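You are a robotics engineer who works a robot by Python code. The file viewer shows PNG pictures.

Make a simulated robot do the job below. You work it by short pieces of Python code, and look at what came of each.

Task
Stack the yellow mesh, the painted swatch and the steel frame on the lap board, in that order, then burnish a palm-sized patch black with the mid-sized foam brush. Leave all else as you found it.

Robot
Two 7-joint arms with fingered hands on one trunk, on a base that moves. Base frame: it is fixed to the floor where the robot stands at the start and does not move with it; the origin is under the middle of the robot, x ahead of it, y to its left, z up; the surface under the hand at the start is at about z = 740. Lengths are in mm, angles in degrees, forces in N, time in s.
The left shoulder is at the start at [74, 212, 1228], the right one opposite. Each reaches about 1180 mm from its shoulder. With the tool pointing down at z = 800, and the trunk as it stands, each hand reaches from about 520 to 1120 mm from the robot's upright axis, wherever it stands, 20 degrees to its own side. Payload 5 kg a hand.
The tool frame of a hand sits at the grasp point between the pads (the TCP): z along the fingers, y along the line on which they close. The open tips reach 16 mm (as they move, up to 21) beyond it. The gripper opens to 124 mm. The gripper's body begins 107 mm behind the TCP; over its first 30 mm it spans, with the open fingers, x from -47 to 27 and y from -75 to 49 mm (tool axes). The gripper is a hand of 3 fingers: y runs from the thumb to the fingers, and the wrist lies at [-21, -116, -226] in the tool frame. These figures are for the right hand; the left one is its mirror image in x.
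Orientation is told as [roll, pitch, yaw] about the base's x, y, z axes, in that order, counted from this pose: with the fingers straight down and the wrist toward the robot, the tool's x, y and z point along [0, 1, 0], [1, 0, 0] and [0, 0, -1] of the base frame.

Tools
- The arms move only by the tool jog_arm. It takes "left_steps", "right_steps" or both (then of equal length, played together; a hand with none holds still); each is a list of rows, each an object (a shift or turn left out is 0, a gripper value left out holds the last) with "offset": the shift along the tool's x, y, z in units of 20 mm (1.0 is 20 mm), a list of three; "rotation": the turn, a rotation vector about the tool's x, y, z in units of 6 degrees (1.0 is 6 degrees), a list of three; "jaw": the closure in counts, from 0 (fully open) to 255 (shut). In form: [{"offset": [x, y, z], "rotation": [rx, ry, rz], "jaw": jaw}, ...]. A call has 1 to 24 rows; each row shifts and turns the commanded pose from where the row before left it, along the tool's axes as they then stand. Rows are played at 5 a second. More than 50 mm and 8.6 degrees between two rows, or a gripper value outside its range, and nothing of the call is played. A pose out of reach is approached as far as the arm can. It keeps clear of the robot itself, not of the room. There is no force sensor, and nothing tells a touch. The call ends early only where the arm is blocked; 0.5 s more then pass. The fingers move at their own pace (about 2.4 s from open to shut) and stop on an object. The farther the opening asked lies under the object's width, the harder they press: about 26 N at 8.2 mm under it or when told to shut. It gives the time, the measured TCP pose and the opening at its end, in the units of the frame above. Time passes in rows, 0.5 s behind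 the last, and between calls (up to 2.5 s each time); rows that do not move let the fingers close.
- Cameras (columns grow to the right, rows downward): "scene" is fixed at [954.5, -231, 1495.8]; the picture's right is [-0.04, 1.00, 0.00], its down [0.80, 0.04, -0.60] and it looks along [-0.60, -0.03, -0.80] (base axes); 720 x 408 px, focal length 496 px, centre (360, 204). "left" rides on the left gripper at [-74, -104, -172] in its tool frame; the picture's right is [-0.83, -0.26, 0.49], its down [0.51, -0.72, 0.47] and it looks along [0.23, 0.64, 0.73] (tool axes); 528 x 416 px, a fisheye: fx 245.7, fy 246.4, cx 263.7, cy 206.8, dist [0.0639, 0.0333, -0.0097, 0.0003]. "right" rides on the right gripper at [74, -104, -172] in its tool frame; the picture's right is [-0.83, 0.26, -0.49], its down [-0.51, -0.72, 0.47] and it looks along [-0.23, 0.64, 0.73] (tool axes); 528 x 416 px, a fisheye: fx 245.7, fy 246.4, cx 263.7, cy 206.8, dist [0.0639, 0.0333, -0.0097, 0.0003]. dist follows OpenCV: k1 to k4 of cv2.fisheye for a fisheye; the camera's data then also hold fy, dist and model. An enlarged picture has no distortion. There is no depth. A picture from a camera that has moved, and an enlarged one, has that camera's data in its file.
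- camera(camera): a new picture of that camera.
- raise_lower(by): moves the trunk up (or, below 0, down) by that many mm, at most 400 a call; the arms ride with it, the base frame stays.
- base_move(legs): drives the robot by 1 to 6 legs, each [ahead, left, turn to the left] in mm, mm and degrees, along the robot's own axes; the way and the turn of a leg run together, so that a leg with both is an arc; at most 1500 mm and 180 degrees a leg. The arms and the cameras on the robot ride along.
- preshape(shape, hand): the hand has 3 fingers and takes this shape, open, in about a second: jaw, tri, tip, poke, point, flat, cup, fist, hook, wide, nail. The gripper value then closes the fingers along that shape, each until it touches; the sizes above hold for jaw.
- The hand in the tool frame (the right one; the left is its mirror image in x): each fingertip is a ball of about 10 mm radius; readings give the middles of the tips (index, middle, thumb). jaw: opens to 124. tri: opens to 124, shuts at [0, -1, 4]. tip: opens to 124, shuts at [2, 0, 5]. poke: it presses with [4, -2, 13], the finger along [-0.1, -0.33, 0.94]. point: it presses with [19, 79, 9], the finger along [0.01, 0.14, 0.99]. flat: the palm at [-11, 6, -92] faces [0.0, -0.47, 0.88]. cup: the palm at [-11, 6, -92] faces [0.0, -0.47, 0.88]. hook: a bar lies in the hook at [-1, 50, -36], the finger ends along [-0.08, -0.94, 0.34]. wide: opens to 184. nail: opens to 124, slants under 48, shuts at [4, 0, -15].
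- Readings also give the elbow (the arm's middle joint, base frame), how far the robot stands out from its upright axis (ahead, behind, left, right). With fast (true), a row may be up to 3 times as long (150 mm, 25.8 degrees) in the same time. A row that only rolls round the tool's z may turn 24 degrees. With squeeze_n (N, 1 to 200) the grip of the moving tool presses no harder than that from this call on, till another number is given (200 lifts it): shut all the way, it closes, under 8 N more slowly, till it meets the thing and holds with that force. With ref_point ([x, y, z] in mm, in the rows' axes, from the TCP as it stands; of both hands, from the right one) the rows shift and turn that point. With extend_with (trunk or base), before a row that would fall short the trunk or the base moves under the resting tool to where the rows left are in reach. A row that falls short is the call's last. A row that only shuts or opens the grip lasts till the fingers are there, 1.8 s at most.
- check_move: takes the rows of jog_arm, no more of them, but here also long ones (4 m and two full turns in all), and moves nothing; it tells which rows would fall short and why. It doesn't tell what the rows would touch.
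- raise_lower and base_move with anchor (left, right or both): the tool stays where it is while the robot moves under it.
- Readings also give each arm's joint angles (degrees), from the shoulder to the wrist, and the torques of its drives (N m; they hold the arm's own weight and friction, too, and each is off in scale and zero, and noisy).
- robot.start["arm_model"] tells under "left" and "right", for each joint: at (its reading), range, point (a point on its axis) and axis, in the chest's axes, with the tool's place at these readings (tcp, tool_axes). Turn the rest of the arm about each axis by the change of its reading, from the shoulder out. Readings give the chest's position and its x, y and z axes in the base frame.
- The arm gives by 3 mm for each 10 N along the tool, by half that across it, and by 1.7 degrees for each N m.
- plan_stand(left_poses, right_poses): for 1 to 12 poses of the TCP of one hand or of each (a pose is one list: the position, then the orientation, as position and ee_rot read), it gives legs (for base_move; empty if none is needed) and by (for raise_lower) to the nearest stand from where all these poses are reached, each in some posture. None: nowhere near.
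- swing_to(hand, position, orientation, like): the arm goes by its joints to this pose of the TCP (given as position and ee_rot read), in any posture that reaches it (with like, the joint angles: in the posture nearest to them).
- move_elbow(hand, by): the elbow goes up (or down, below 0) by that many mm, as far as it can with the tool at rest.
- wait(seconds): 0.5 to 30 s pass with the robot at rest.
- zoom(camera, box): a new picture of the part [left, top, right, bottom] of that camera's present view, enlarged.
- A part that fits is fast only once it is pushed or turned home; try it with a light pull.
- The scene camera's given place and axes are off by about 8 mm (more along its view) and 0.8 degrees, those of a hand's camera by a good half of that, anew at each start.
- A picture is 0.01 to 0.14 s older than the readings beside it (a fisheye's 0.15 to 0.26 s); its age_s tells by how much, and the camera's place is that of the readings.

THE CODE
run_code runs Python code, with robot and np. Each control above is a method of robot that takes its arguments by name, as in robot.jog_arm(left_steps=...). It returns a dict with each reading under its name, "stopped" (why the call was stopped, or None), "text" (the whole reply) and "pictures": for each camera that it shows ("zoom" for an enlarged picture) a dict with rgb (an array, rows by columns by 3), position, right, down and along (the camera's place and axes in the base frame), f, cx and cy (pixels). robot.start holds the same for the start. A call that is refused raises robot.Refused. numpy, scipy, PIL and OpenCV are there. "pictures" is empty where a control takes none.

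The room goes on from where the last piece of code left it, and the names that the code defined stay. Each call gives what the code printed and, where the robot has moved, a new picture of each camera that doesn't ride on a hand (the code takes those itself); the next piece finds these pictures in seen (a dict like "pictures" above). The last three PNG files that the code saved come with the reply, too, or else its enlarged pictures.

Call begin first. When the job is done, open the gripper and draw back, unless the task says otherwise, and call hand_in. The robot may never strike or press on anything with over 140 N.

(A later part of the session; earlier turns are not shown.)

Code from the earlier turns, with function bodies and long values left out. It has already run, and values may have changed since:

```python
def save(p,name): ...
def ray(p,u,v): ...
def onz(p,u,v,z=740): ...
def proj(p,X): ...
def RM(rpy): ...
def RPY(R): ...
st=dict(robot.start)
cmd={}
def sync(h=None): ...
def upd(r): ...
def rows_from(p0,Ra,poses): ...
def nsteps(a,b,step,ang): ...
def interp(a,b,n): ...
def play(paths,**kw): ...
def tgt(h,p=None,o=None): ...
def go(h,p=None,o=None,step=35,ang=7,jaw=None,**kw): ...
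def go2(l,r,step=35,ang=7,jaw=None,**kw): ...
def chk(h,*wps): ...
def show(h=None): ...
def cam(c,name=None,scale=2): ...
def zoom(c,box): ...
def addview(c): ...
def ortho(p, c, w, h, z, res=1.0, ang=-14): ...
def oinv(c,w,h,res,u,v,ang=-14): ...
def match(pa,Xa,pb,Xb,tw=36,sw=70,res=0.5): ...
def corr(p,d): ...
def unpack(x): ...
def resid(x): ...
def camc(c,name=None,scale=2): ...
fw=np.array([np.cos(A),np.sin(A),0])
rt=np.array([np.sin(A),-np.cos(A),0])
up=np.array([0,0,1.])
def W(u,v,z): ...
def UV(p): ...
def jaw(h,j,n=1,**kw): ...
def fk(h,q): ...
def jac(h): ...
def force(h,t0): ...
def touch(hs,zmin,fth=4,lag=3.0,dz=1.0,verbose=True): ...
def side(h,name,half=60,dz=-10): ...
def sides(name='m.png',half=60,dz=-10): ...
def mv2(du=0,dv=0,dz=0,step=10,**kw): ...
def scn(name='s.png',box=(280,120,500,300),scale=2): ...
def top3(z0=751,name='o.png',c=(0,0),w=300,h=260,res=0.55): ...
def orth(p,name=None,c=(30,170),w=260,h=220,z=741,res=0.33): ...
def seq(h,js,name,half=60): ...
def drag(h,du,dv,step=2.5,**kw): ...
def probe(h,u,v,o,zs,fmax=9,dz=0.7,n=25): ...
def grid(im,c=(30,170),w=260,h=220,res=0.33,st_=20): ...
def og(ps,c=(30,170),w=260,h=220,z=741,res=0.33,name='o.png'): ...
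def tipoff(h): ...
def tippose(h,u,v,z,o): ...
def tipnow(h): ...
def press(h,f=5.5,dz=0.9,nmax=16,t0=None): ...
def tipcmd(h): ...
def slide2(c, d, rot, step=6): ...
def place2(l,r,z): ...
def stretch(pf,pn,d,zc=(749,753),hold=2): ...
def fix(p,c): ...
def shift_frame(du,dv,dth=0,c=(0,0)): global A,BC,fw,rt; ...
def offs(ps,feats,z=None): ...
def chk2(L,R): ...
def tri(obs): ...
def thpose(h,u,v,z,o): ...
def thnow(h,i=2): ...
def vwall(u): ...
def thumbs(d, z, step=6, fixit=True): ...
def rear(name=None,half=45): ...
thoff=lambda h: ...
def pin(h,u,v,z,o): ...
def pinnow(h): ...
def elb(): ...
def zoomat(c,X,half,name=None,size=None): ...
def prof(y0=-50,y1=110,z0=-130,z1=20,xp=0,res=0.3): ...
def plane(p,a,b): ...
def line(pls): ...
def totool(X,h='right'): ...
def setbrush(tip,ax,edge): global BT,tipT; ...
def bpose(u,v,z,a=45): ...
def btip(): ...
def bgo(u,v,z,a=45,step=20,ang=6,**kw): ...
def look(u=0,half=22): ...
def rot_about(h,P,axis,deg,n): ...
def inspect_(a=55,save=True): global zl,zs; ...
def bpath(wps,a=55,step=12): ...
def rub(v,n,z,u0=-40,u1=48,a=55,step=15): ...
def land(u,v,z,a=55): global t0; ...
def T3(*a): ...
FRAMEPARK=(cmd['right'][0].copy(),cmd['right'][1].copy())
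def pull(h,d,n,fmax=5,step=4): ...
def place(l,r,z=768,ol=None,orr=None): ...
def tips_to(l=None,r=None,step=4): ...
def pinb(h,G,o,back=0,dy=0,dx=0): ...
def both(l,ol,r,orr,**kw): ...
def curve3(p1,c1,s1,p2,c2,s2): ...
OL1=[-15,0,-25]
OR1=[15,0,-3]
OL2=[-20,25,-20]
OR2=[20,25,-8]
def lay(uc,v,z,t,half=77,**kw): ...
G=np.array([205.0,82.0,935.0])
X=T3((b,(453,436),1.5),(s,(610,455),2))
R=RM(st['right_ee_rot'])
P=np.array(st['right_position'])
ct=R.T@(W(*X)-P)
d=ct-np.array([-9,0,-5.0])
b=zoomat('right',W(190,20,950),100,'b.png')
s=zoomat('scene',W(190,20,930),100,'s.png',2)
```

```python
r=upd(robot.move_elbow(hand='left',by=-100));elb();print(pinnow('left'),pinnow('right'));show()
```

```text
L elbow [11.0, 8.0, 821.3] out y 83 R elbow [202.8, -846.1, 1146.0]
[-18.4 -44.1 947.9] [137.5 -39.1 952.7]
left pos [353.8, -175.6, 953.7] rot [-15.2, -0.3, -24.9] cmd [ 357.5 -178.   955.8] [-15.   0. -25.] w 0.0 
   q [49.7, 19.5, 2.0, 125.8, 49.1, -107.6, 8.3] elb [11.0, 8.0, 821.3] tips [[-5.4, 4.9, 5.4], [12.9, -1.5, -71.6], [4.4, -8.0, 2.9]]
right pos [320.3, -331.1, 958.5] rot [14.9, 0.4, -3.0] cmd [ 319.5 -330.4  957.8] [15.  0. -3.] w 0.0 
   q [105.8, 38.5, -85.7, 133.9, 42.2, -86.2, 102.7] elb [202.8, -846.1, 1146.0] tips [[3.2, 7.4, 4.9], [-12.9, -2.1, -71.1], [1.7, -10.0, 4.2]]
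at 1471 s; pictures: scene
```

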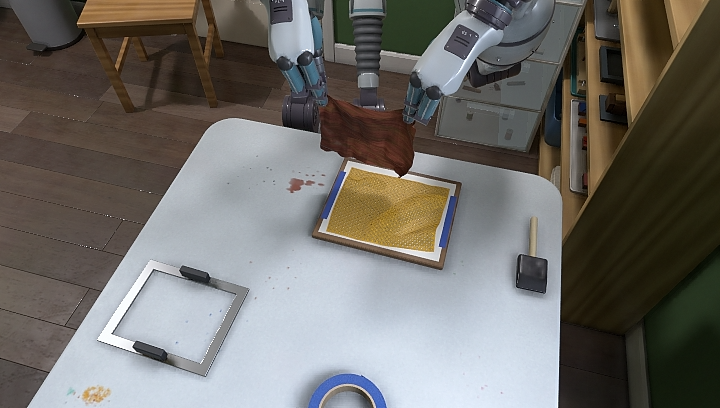

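```python
def layp(uc,v,z,t,half=77):
    ol=(1-t)*np.array(OL1)+t*np.array(OL2);orr=(1-t)*np.array(OR1)+t*np.array(OR2)
    return pin('left',uc-half,v,z,list(ol)),pin('right',uc+half,v,z,list(orr))
WP=[(-15,-120,925,0),(-15,-115,880,0),(-10,-55,840,.3),(-3,20,800,.7),(0,62,778,.9)]
print(chk2([layp(*w)[0] for w in WP],[layp(*w)[1] for w in WP])[:600])
lay(20,-85,935,0,step=15);elb()
lay(-15,-120,925,0,step=15);elb();show()
```

```text
every row is in reach
left fingertips at the last pose, as now bent (base frame): [[472.0, -152.0, 777.0], [504.0, -118.0, 840.0], [464.0, -139.0, 781.0]]
right fingertips at the last pose, as now bent (base frame): [[439.0, -293.0, 776.0], [452.0, -336.0, 841.0], [424.0, -294.0, 784.0]]
[-56.  -87.9 932.9] [ 98.1 -83.3 937.8] dist 154 0.0 0.0 True
L elbow [-51.0, 91.0, 838.6] out y 174 R elbow [229.7, -790.0, 1121.5]
[ -90.7 -123.3  922.1] [  61.2 -118.2  927.6] dist 152 0.0 0.0 True
L elbow [-100.2, 130.6, 853.9] out y 217 R elbow [250.6, -737.7, 1112.1]
left pos [294.4, -86.3, 927.9] rot [-15.1, -0.3, -24.9] cmd [298.  -85.9 930.8] [-15.   0. -25.] w 0.0 
   q [36.0, 35.9, 9.8, 129.2, 63.7, -95.7, 7.7] elb [-100.2, 130.6, 853.9] tips [[-5.4, 4.9, 5.4], [12.9, -1.5, -71.6], [4.4, -8.0, 2.9]]
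right pos [262.0, -238.0, 933.4] rot [15.0, 0.4, -3.0] cmd [ 260.  -238.3  932.8] [15.  0. -3.] w 0.0 
   q [103.2, 24.2, -89.1, 133.5, 37.1, -96.0, 112.7] elb [250.6, -737.7, 1112.1] tips [[3.2, 7.4, 4.9], [-12.9, -2.1, -71.1], [-0.8, -9.7, 4.1]]
at 1477 s; pictures: scene
```

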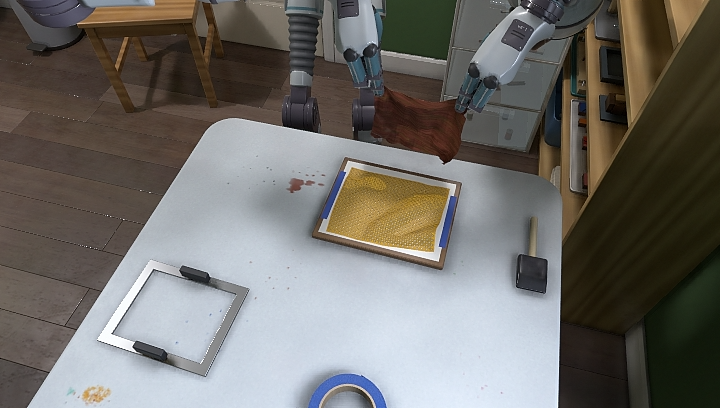

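```python
lay(-15,-118,878,0,step=8);elb()
s=scn('s0.png',(330,80,510,240),1.3)
lay(-10,-70,845,0.25,step=8);elb()
s=scn('s1.png',(330,100,510,260),1.3)
b=zoomat('right',W(-40,-110,760),90,'b.png')
```

```text
[ -91.9 -119.4  875.9] [  61.4 -116.8  881.1] dist 153 0.0 0.0 True
L elbow [-128.0, 123.7, 843.0] out y 207 R elbow [240.6, -744.4, 1089.1]
[-87.3 -72.1 843.9] [ 66.8 -69.8 847.7] dist 154 0.0 0.0 True
L elbow [-75.7, 111.5, 841.2] out y 194 R elbow [227.3, -776.2, 1080.0]
at 1485 s; pictures: scene, s0.png, s1.png, b.png
```

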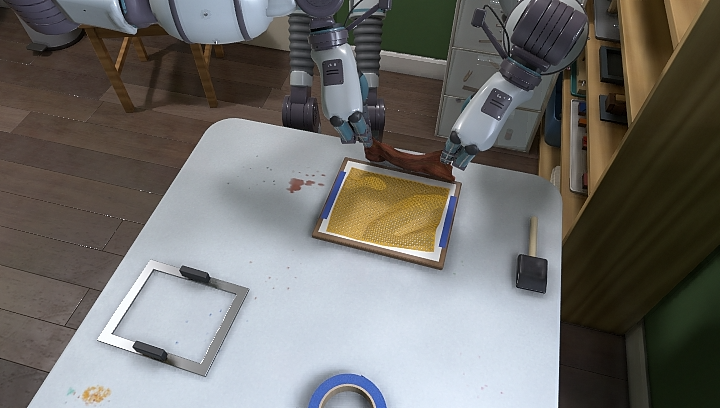

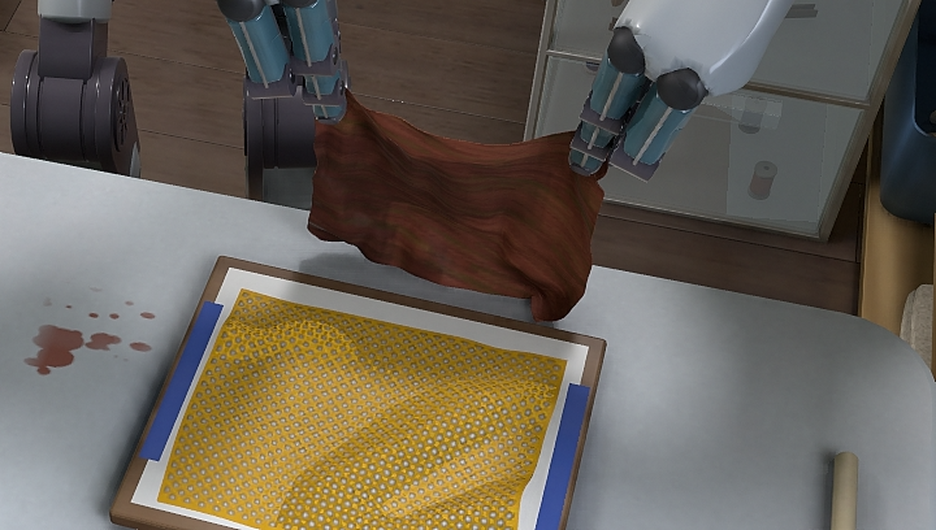

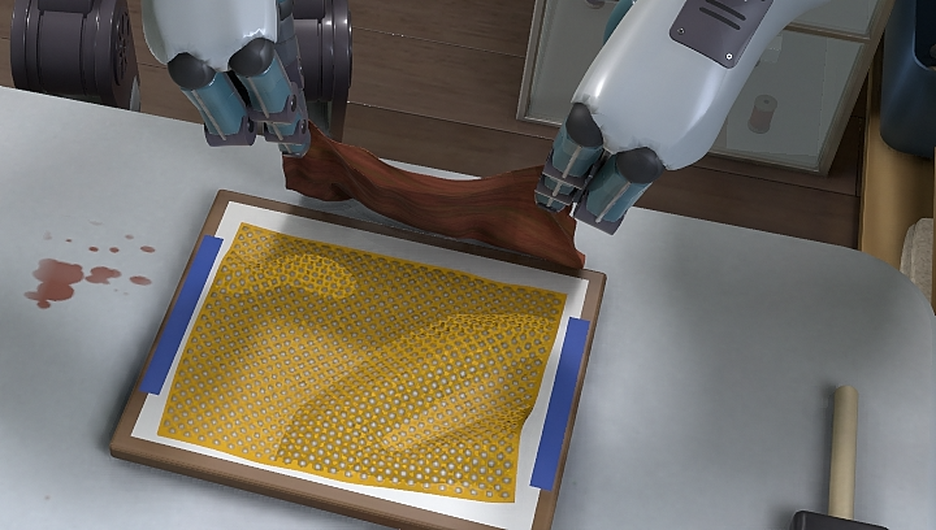

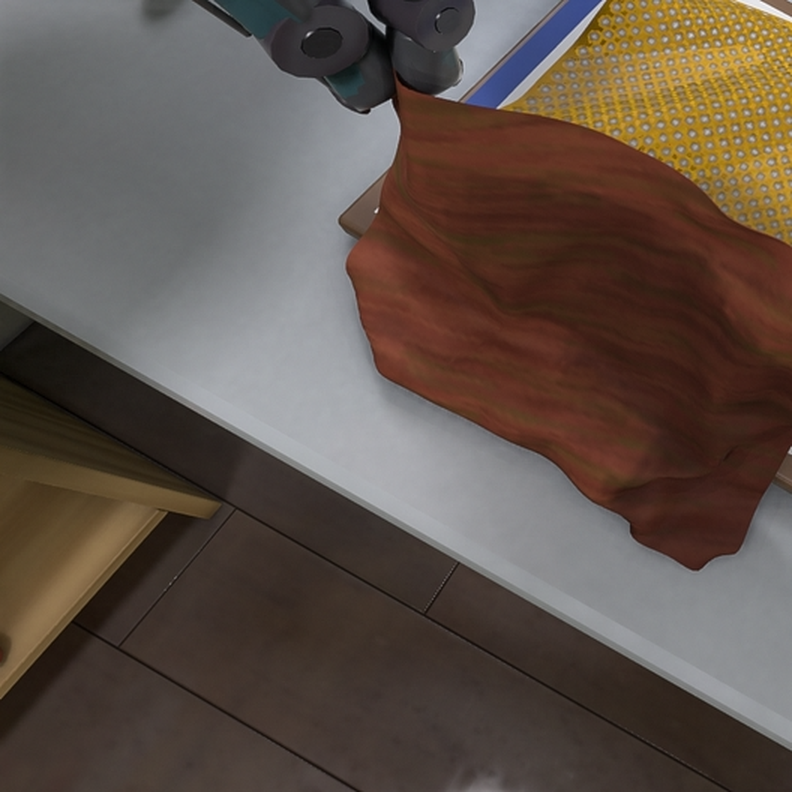

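```python
lay(-5,-15,815,0.55,step=6);elb()
b=zoomat('right',W(-20,-90,760),100,'b0.png')
lay(-1,35,795,0.8,step=6);elb()
b=zoomat('right',W(-10,-60,760),100,'b.png')
a=zoomat('left',W(-10,-60,760),110,'a.png')
```

```text
[-81.1 -18.3 814. ] [ 72.  -15.9 817.2] dist 153 0.0 0.0 True
L elbow [-13.0, 83.3, 847.5] out y 167 R elbow [216.1, -791.8, 1076.8]
[-78.1  31.1 794.9] [ 76.4  33.  797.5] dist 155 0.0 0.0 True
L elbow [41.0, 59.2, 863.3] out y 140 R elbow [213.2, -791.7, 1071.7]
at 1493 s; pictures: scene, b0.png, b.png, a.png
```

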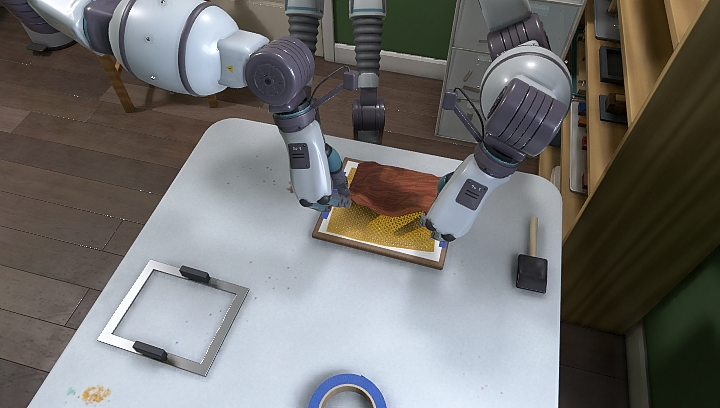

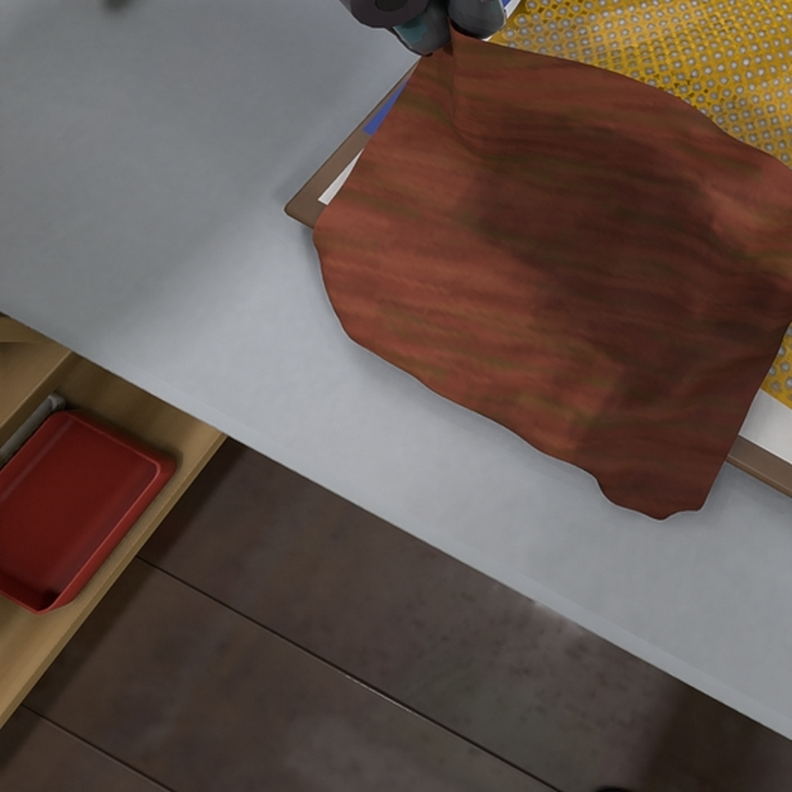

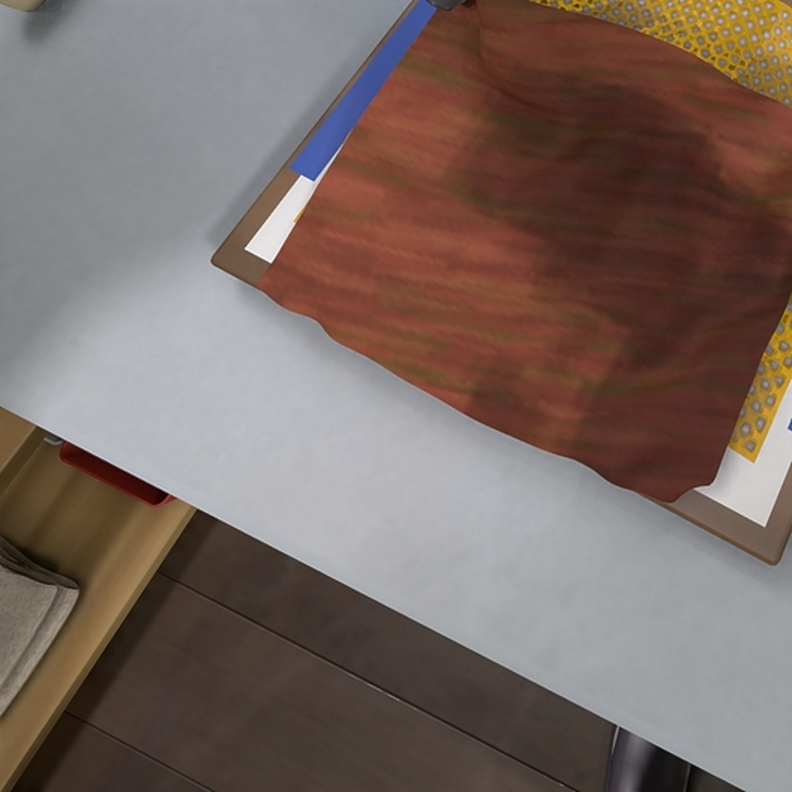

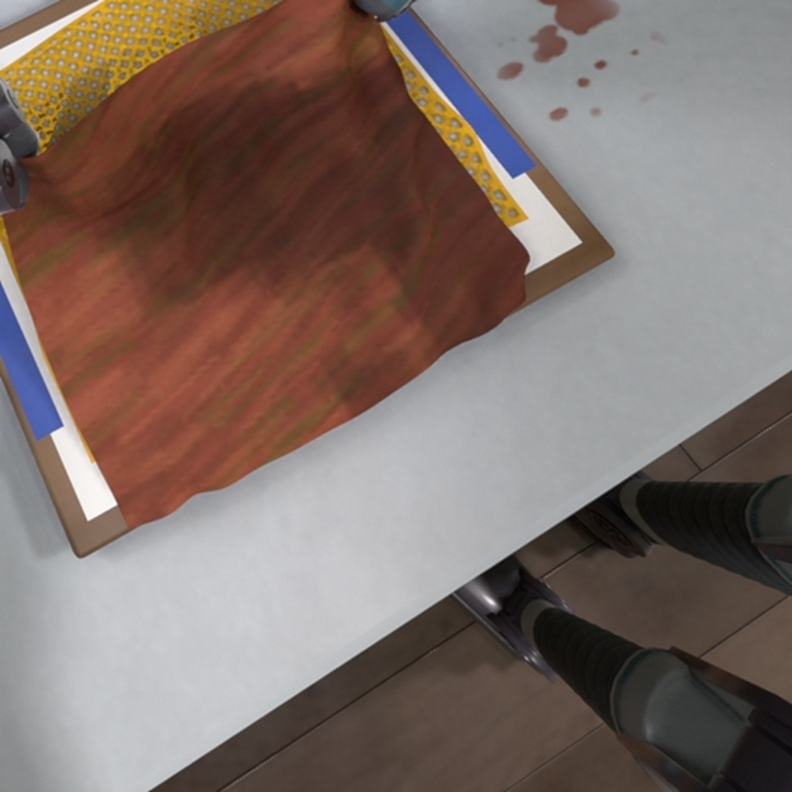

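```python
lay(4,60,783,0.9,half=78,step=5);elb()
b=zoomat('right',W(0,-10,760),115,'b.png')
a=zoomat('left',W(0,-10,760),115,'a.png')
og([a,b],c=(0,0),w=260,h=220,z=756,res=0.37,name='o.png')
```

```text
[-72.7  58.1 781.6] [ 81.6  59.  784.2] dist 154 0.0 0.0 True
L elbow [64.5, 44.7, 869.8] out y 124 R elbow [212.0, -794.8, 1073.5]
at 1498 s; pictures: scene, b.png, a.png, o.png
```

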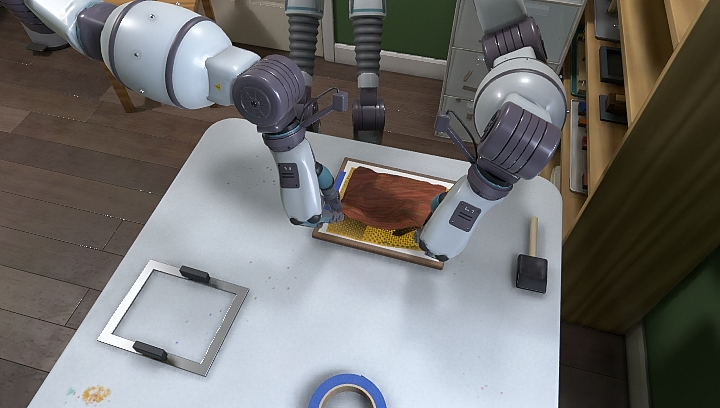

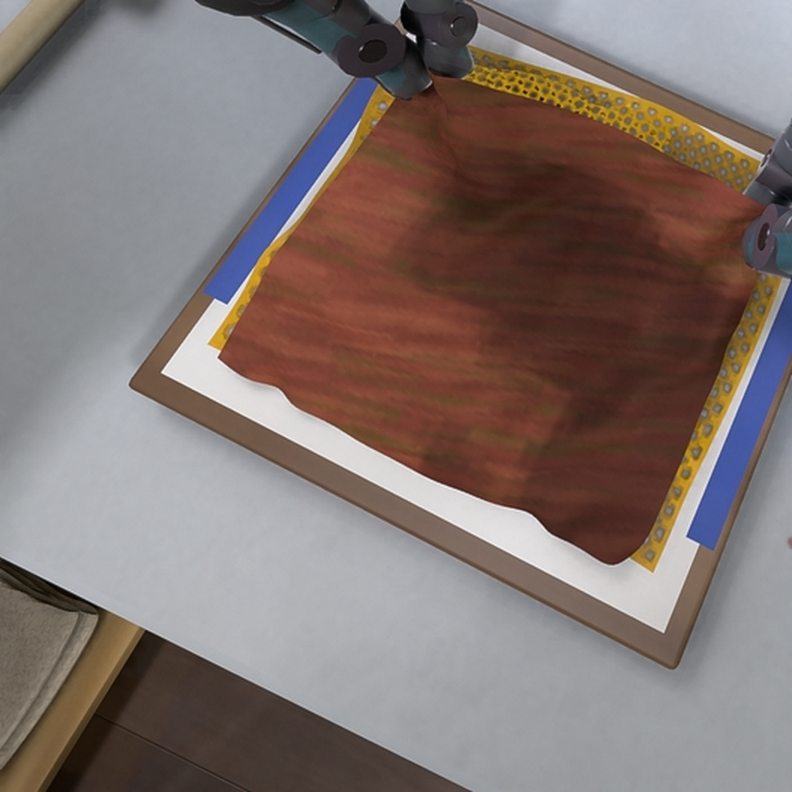

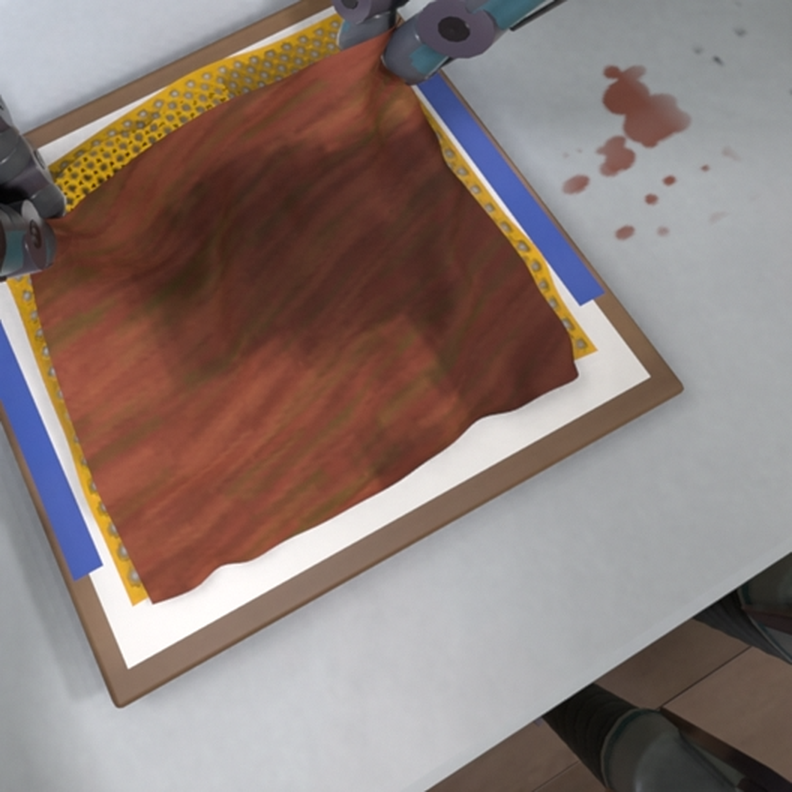

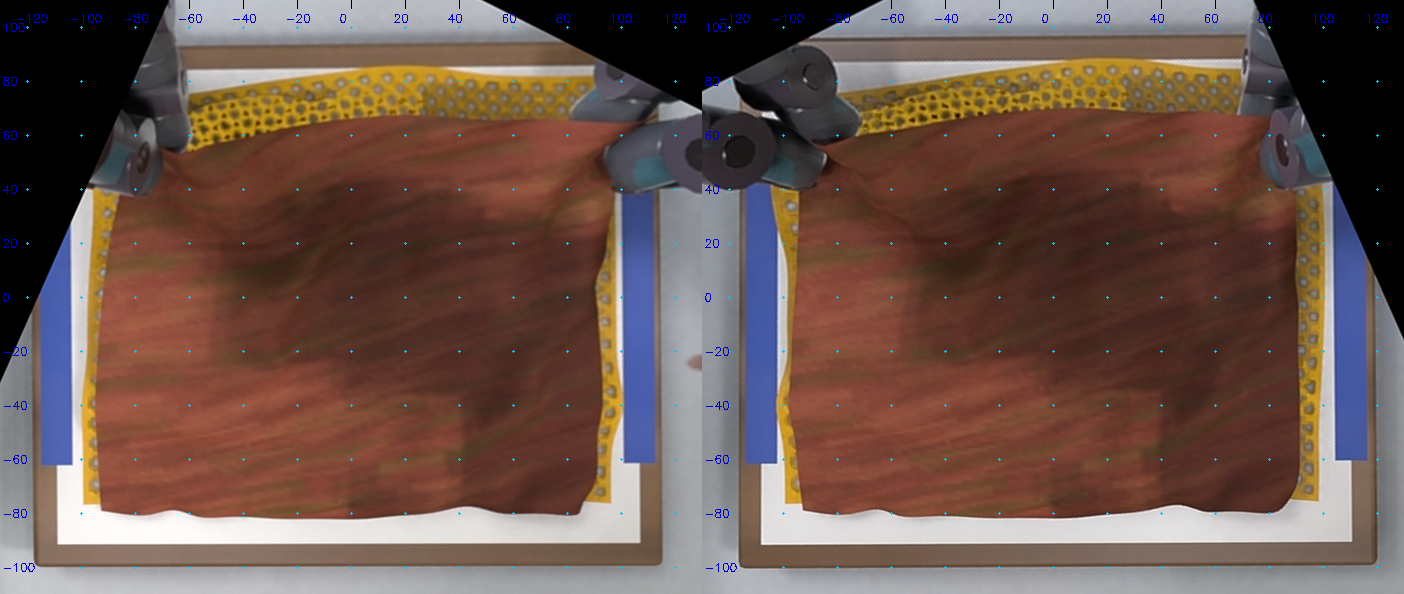

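```python
both((-77,70,780),[-20,24,-20],(79,68,777),[20,24,-8],step=4)
jaw(['left','right'],218,2);print(st['left_width'],st['right_width'])
go2((cmd['left'][0]-16*rt+10*fw+10*up,),(cmd['right'][0]+16*rt+10*fw+10*up,),step=5)
go2((cmd['left'][0]-10*rt+5*fw+40*up,),(cmd['right'][0]+10*rt+5*fw+40*up,),step=12);elb()
b=zoomat('right',W(0,0,760),105,'b.png')
a=zoomat('left',W(0,0,760),105,'a.png')
og([a,b],c=(0,0),w=260,h=220,z=756,res=0.37,name='o.png')
```

```text
[-76.5  67.7 779.7] [ 79.2  66.9 776.5] dist 156 0.0 0.0 True
19.7 20.2
L elbow [102.6, 44.5, 901.3] out y 125 R elbow [210.1, -813.4, 1096.9]
at 1506 s; pictures: scene, b.png, a.png, o.png
```

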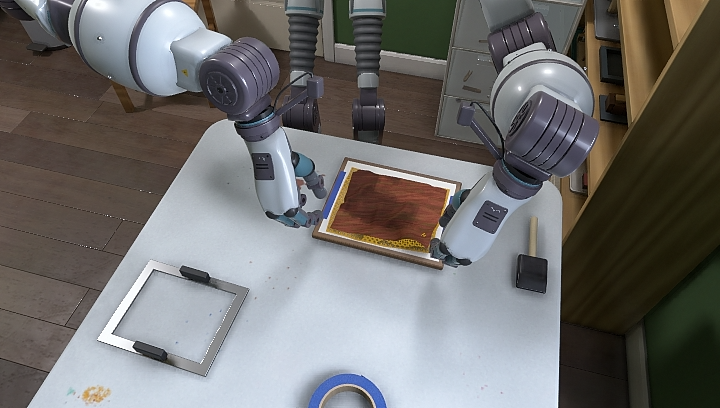

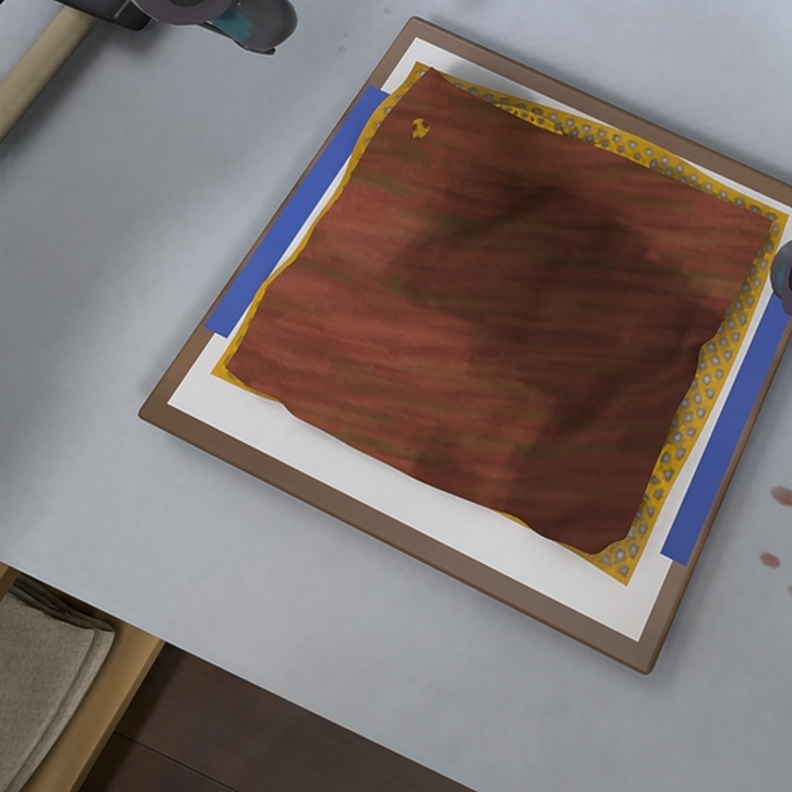

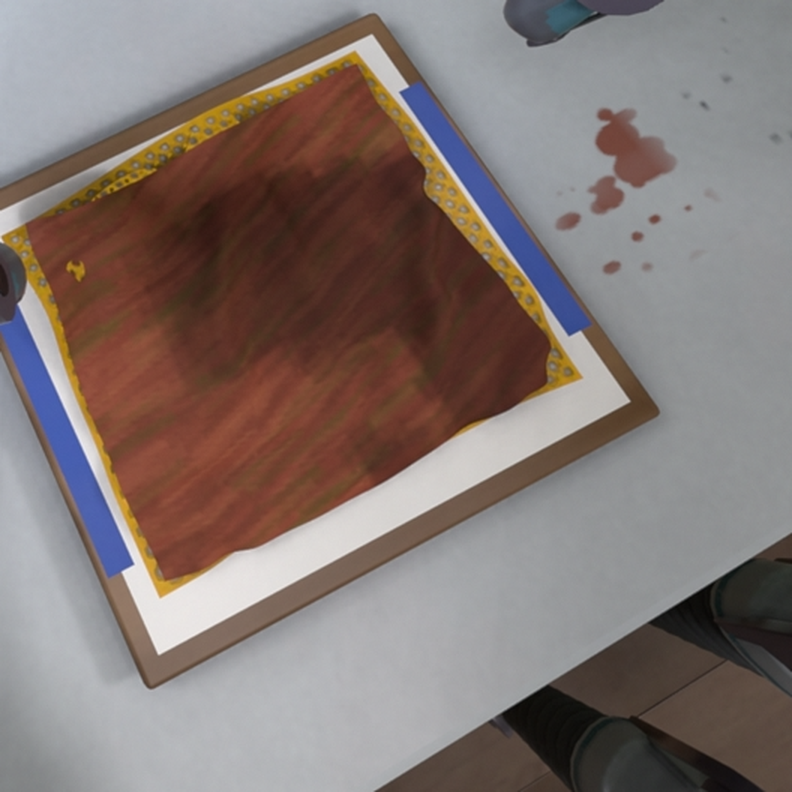

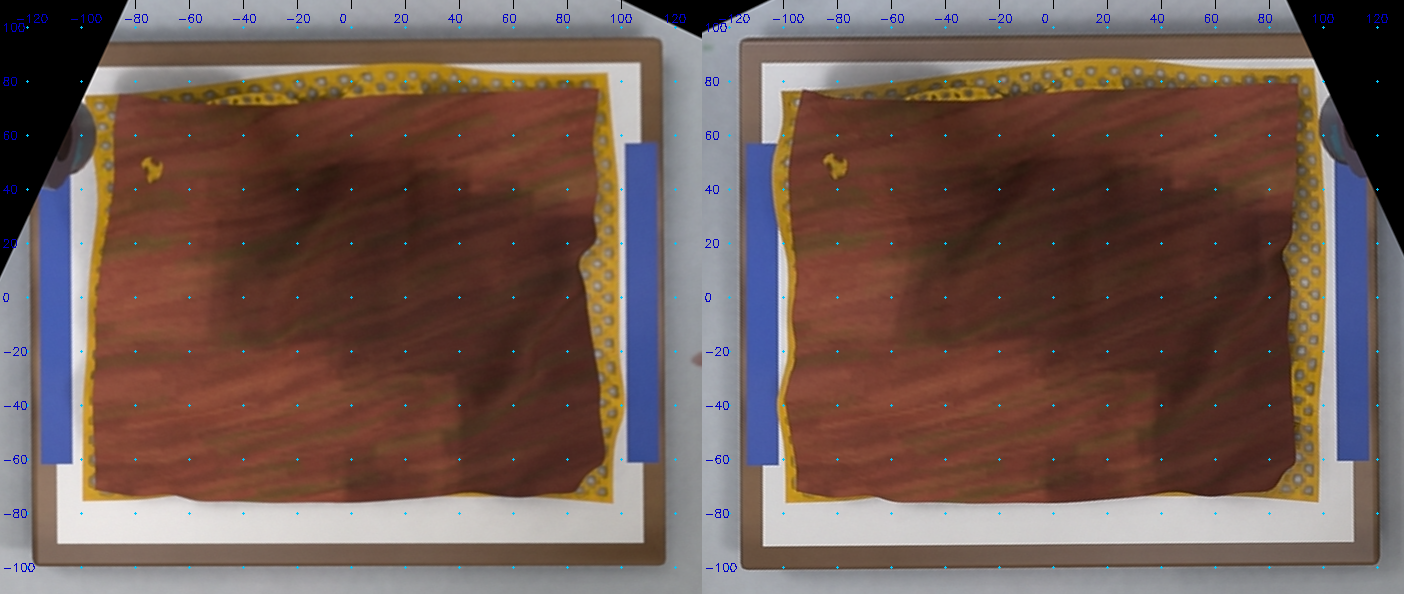

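```python
b=zoomat('right',W(-65,55,765),30,'b.png')
a=zoomat('left',W(85,-65,758),22,'a.png')
s=zoomat('scene',W(0,0,760),70,'s.png',2)
```

```text
at 1506 s; pictures: b.png, a.png, s.png
```

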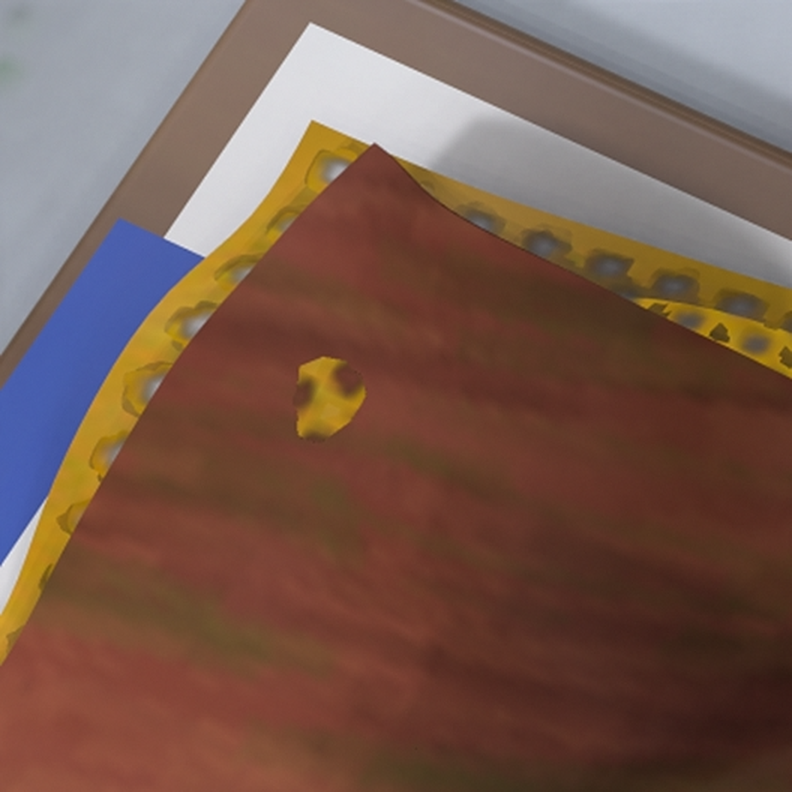

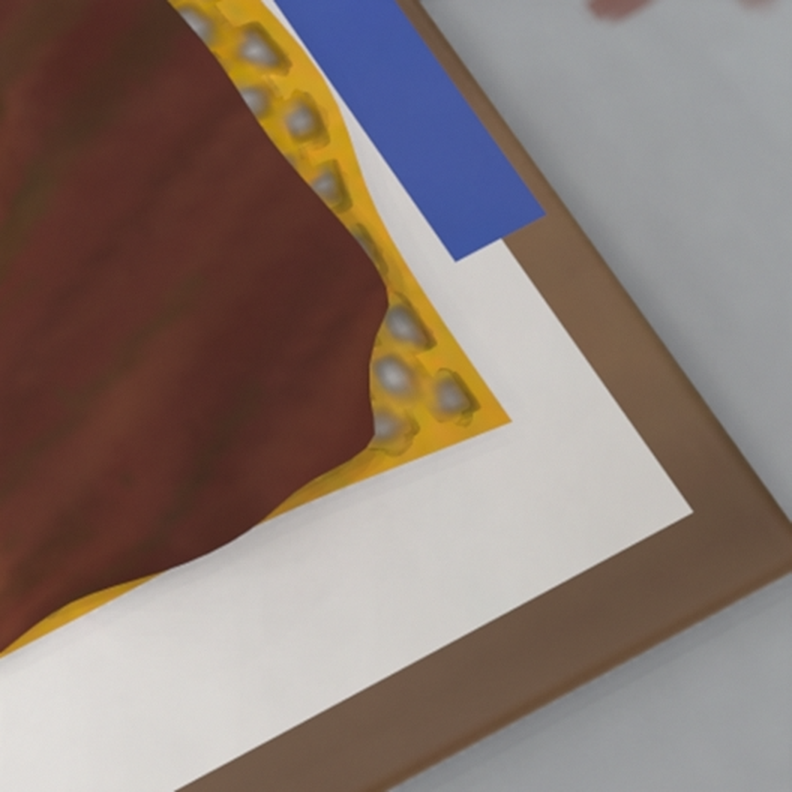

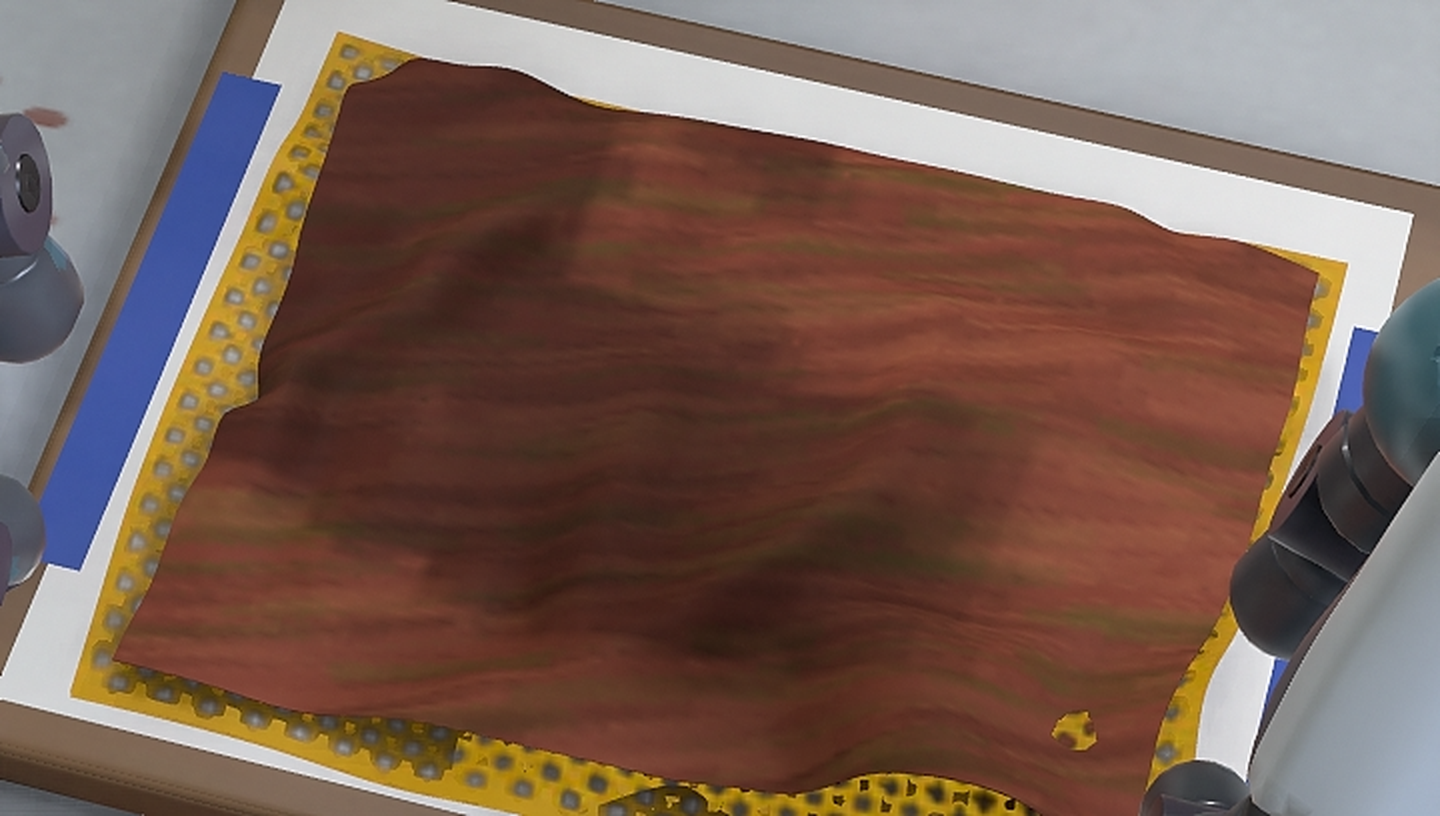

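```python
print(FRAMEPARK,UV(FRAMEPARK[0]),RPY(FRAMEPARK[1]))
go2(pin('left',-140,20,900,[-15,5,-45]),pin('right',170,110,900,[5,5,-10]),step=20);elb()
upd(robot.preshape(shape='wide',hand='right'));sync('right')
print(chk('right',(FRAMEPARK[0]+100*up,FRAMEPARK[1]),FRAMEPARK)[:500])
print(st['right_fingertips'],st['right_width'])
```

```text
(array([ 613.6, -554.7,  752. ]), array([[ 0.2,  1. ,  0. ],
       [ 1. , -0.2,  0. ],
       [-0. ,  0. , -1. ]])) [285. 300. 752.] [  0.   0. -14.]
L elbow [49.7, 116.2, 911.5] out y 200 R elbow [210.8, -837.2, 1156.8]
every row is in reach
right fingertips at the last pose, as now bent (base frame): [[713.0, -572.0, 769.0], [707.0, -594.0, 768.0], [514.0, -532.0, 769.0]]
[[8.4, 98.4, -17.9], [-15.9, 98.2, -16.4], [-1.9, -100.5, -17.9]] 176.8
at 1508 s; pictures: scene
```

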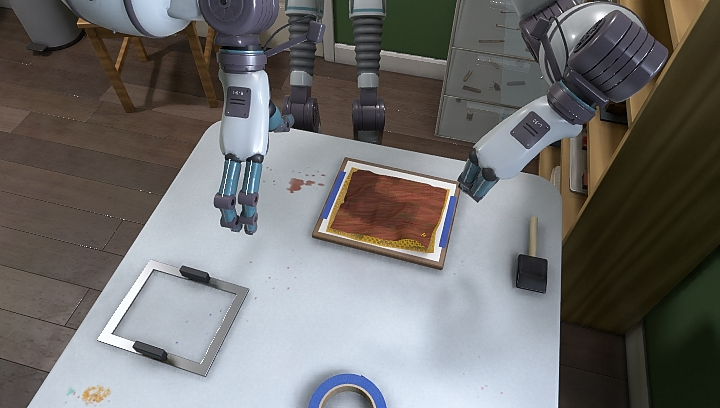

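```python
go('right',FRAMEPARK[0]+110*up,FRAMEPARK[1],step=25,jaw=18)
go('right',FRAMEPARK[0]+50*up,FRAMEPARK[1],step=12);show('right');elb()
b=zoomat('right',W(285,300,750),130,'b.png')
s=scn('s.png',(80,230,280,390),1.5)
og([b,s],c=(285,300),w=240,h=220,z=745,res=0.37,name='o.png')
```

```text
right pos [613.8, -555.8, 801.5] rot [0.2, 0.2, -14.2] cmd [ 613.6 -554.7  802. ] [  0.   0. -14.] w 170.2 
   q [103.8, 39.8, -93.2, 87.9, 42.6, -64.3, 76.5] elb [189.9, -855.3, 1128.5] tips [[9.0, 94.7, -11.9], [-16.6, 94.5, -12.5], [-0.2, -95.6, -12.6]]
L elbow [48.6, 116.7, 910.0] out y 199 R elbow [189.9, -855.3, 1128.5]
at 1512 s; pictures: scene, b.png, s.png, o.png
```

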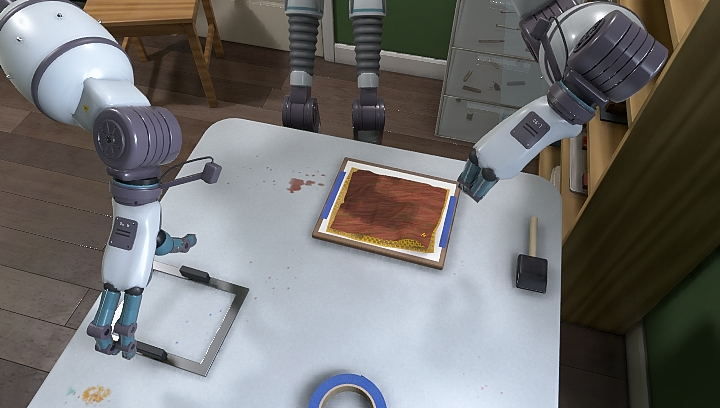

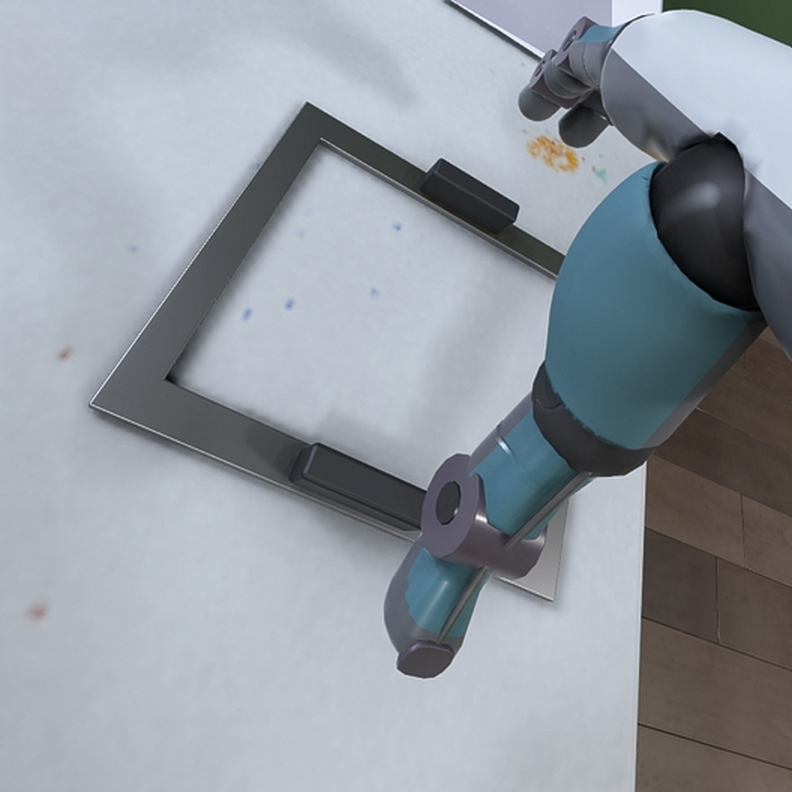

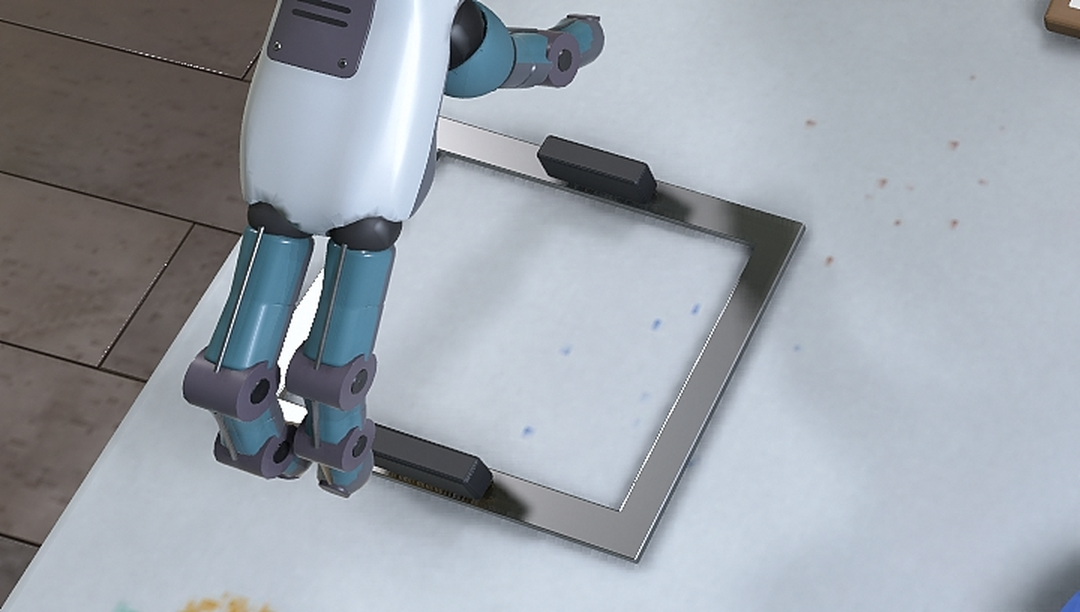

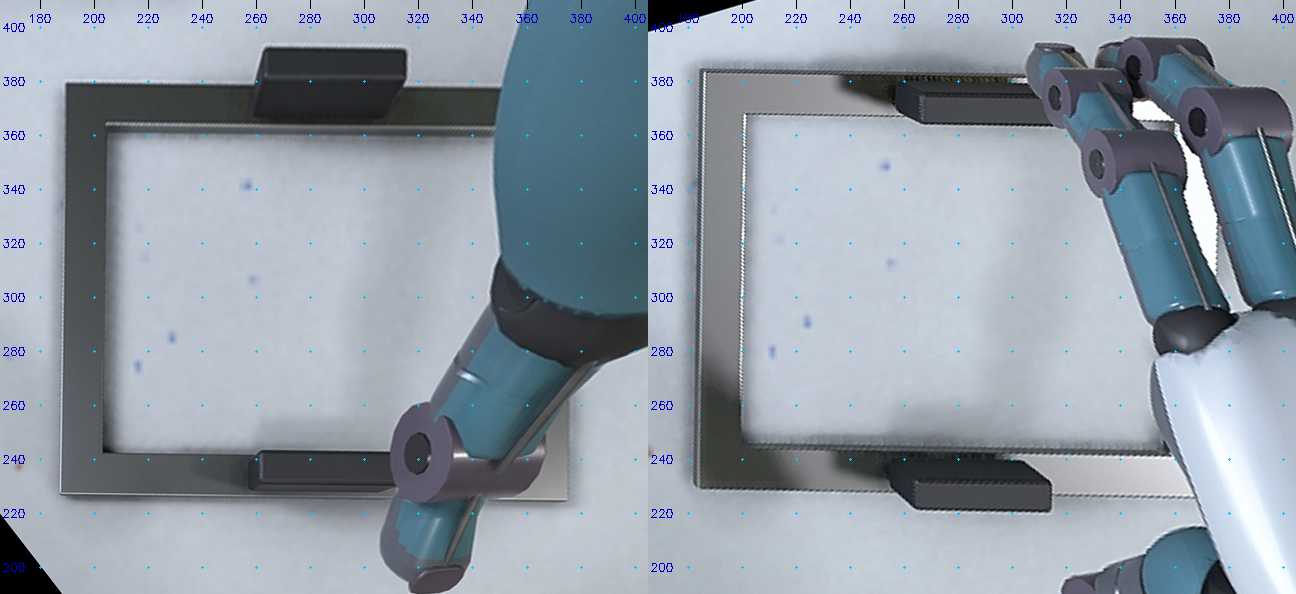

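```python
t0=np.array(st['right_joint torques'])
go('right',FRAMEPARK[0]+15*up+1*fw,step=8);print(force('right',t0))
go('right',FRAMEPARK[0]+1.7*up+1*fw,step=4);print(force('right',t0),st['right_position'])
for j in (32,44,56,70):
    jaw('right',j,1,squeeze_n=22);print(j,st['right_width'],force('right',t0))
jaw('right',70,2);print(st['right_width'],st['right_fingertips'])
go('right',cmd['right'][0]+30*up,step=5);print(st['right_width'],force('right',t0))
b=zoomat('right',W(285,300,780),130,'b.png')
s=scn('s.png',(70,220,270,380),1.5)
```

```text
[-1.   0.1  0.8]
[0.2 0.2 0.2] [614.7, -557.3, 752.7]
32 161.9 [-0.3  0.1  1.1]
44 154.4 [-0.6  0.9  0.1]
56 153.6 [-0.1  0.4  0.6]
70 153.2 [ 1.5  1.3 -0.7]
153.2 [[8.0, 84.4, -6.1], [-15.5, 85.3, -4.9], [0.7, -81.7, -4.4]]
152.0 [ 0.8  0.4 -4.5]
at 1520 s; pictures: scene, b.png, s.png
```

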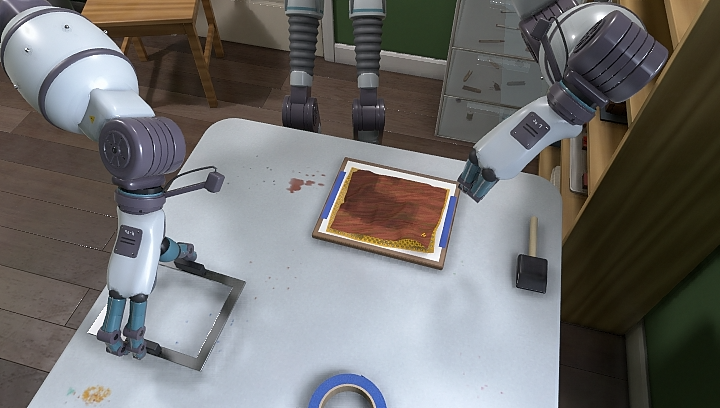

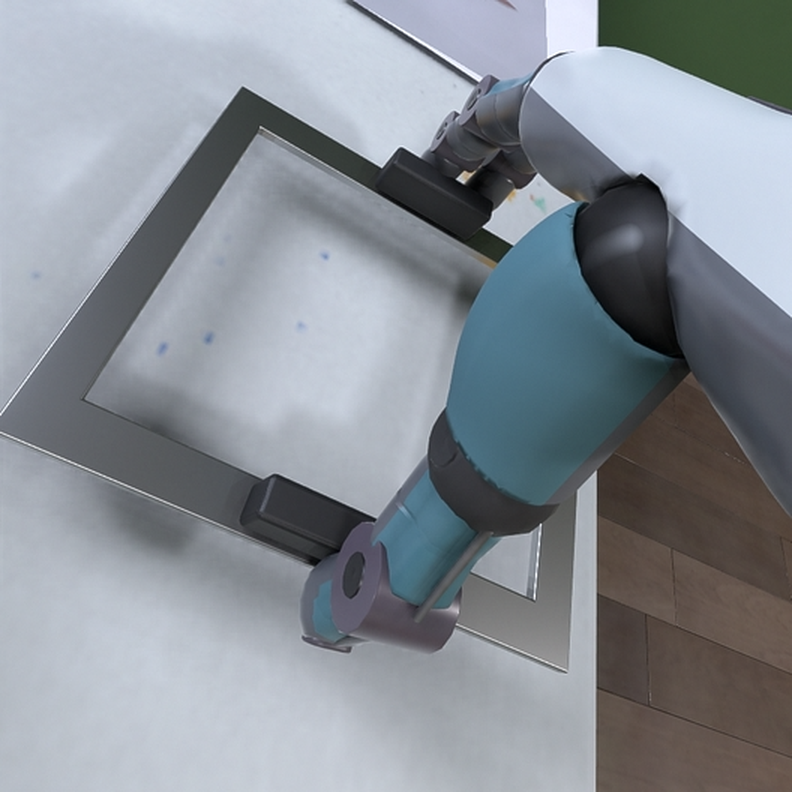

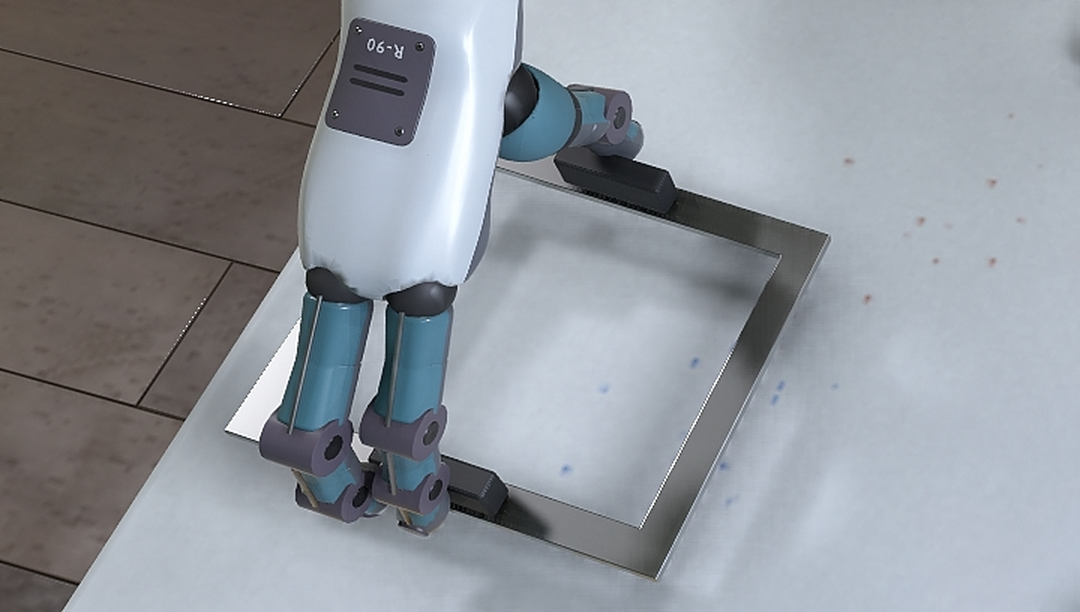

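```python
go('right',W(285,290,830),step=10)
go2(pin('left',-200,20,900,[-15,-10,-70]),(W(150,100,835),cmd['right'][1]),step=14);elb()
go('right',W(1,-1,830),step=12)
go('right',W(1,-1,805),step=6);elb();print(st['right_width'],UV(st['right_position']),st['right_ee_rot'])
a=zoomat('left',W(0,0,780),95,'a.png')
b=zoomat('right',W(0,0,780),140,'b.png')
s=zoomat('scene',W(0,0,790),80,'s.png',2)
```

```text
L elbow [65.7, 135.8, 939.9] out y 253 R elbow [224.9, -794.5, 1119.8]
L elbow [63.9, 137.0, 938.7] out y 253 R elbow [262.8, -642.5, 1081.1]
151.6 [  2.   -1.5 804.4] [0.1, 0.2, -14.1]
at 1531 s; pictures: scene, a.png, b.png, s.png
```

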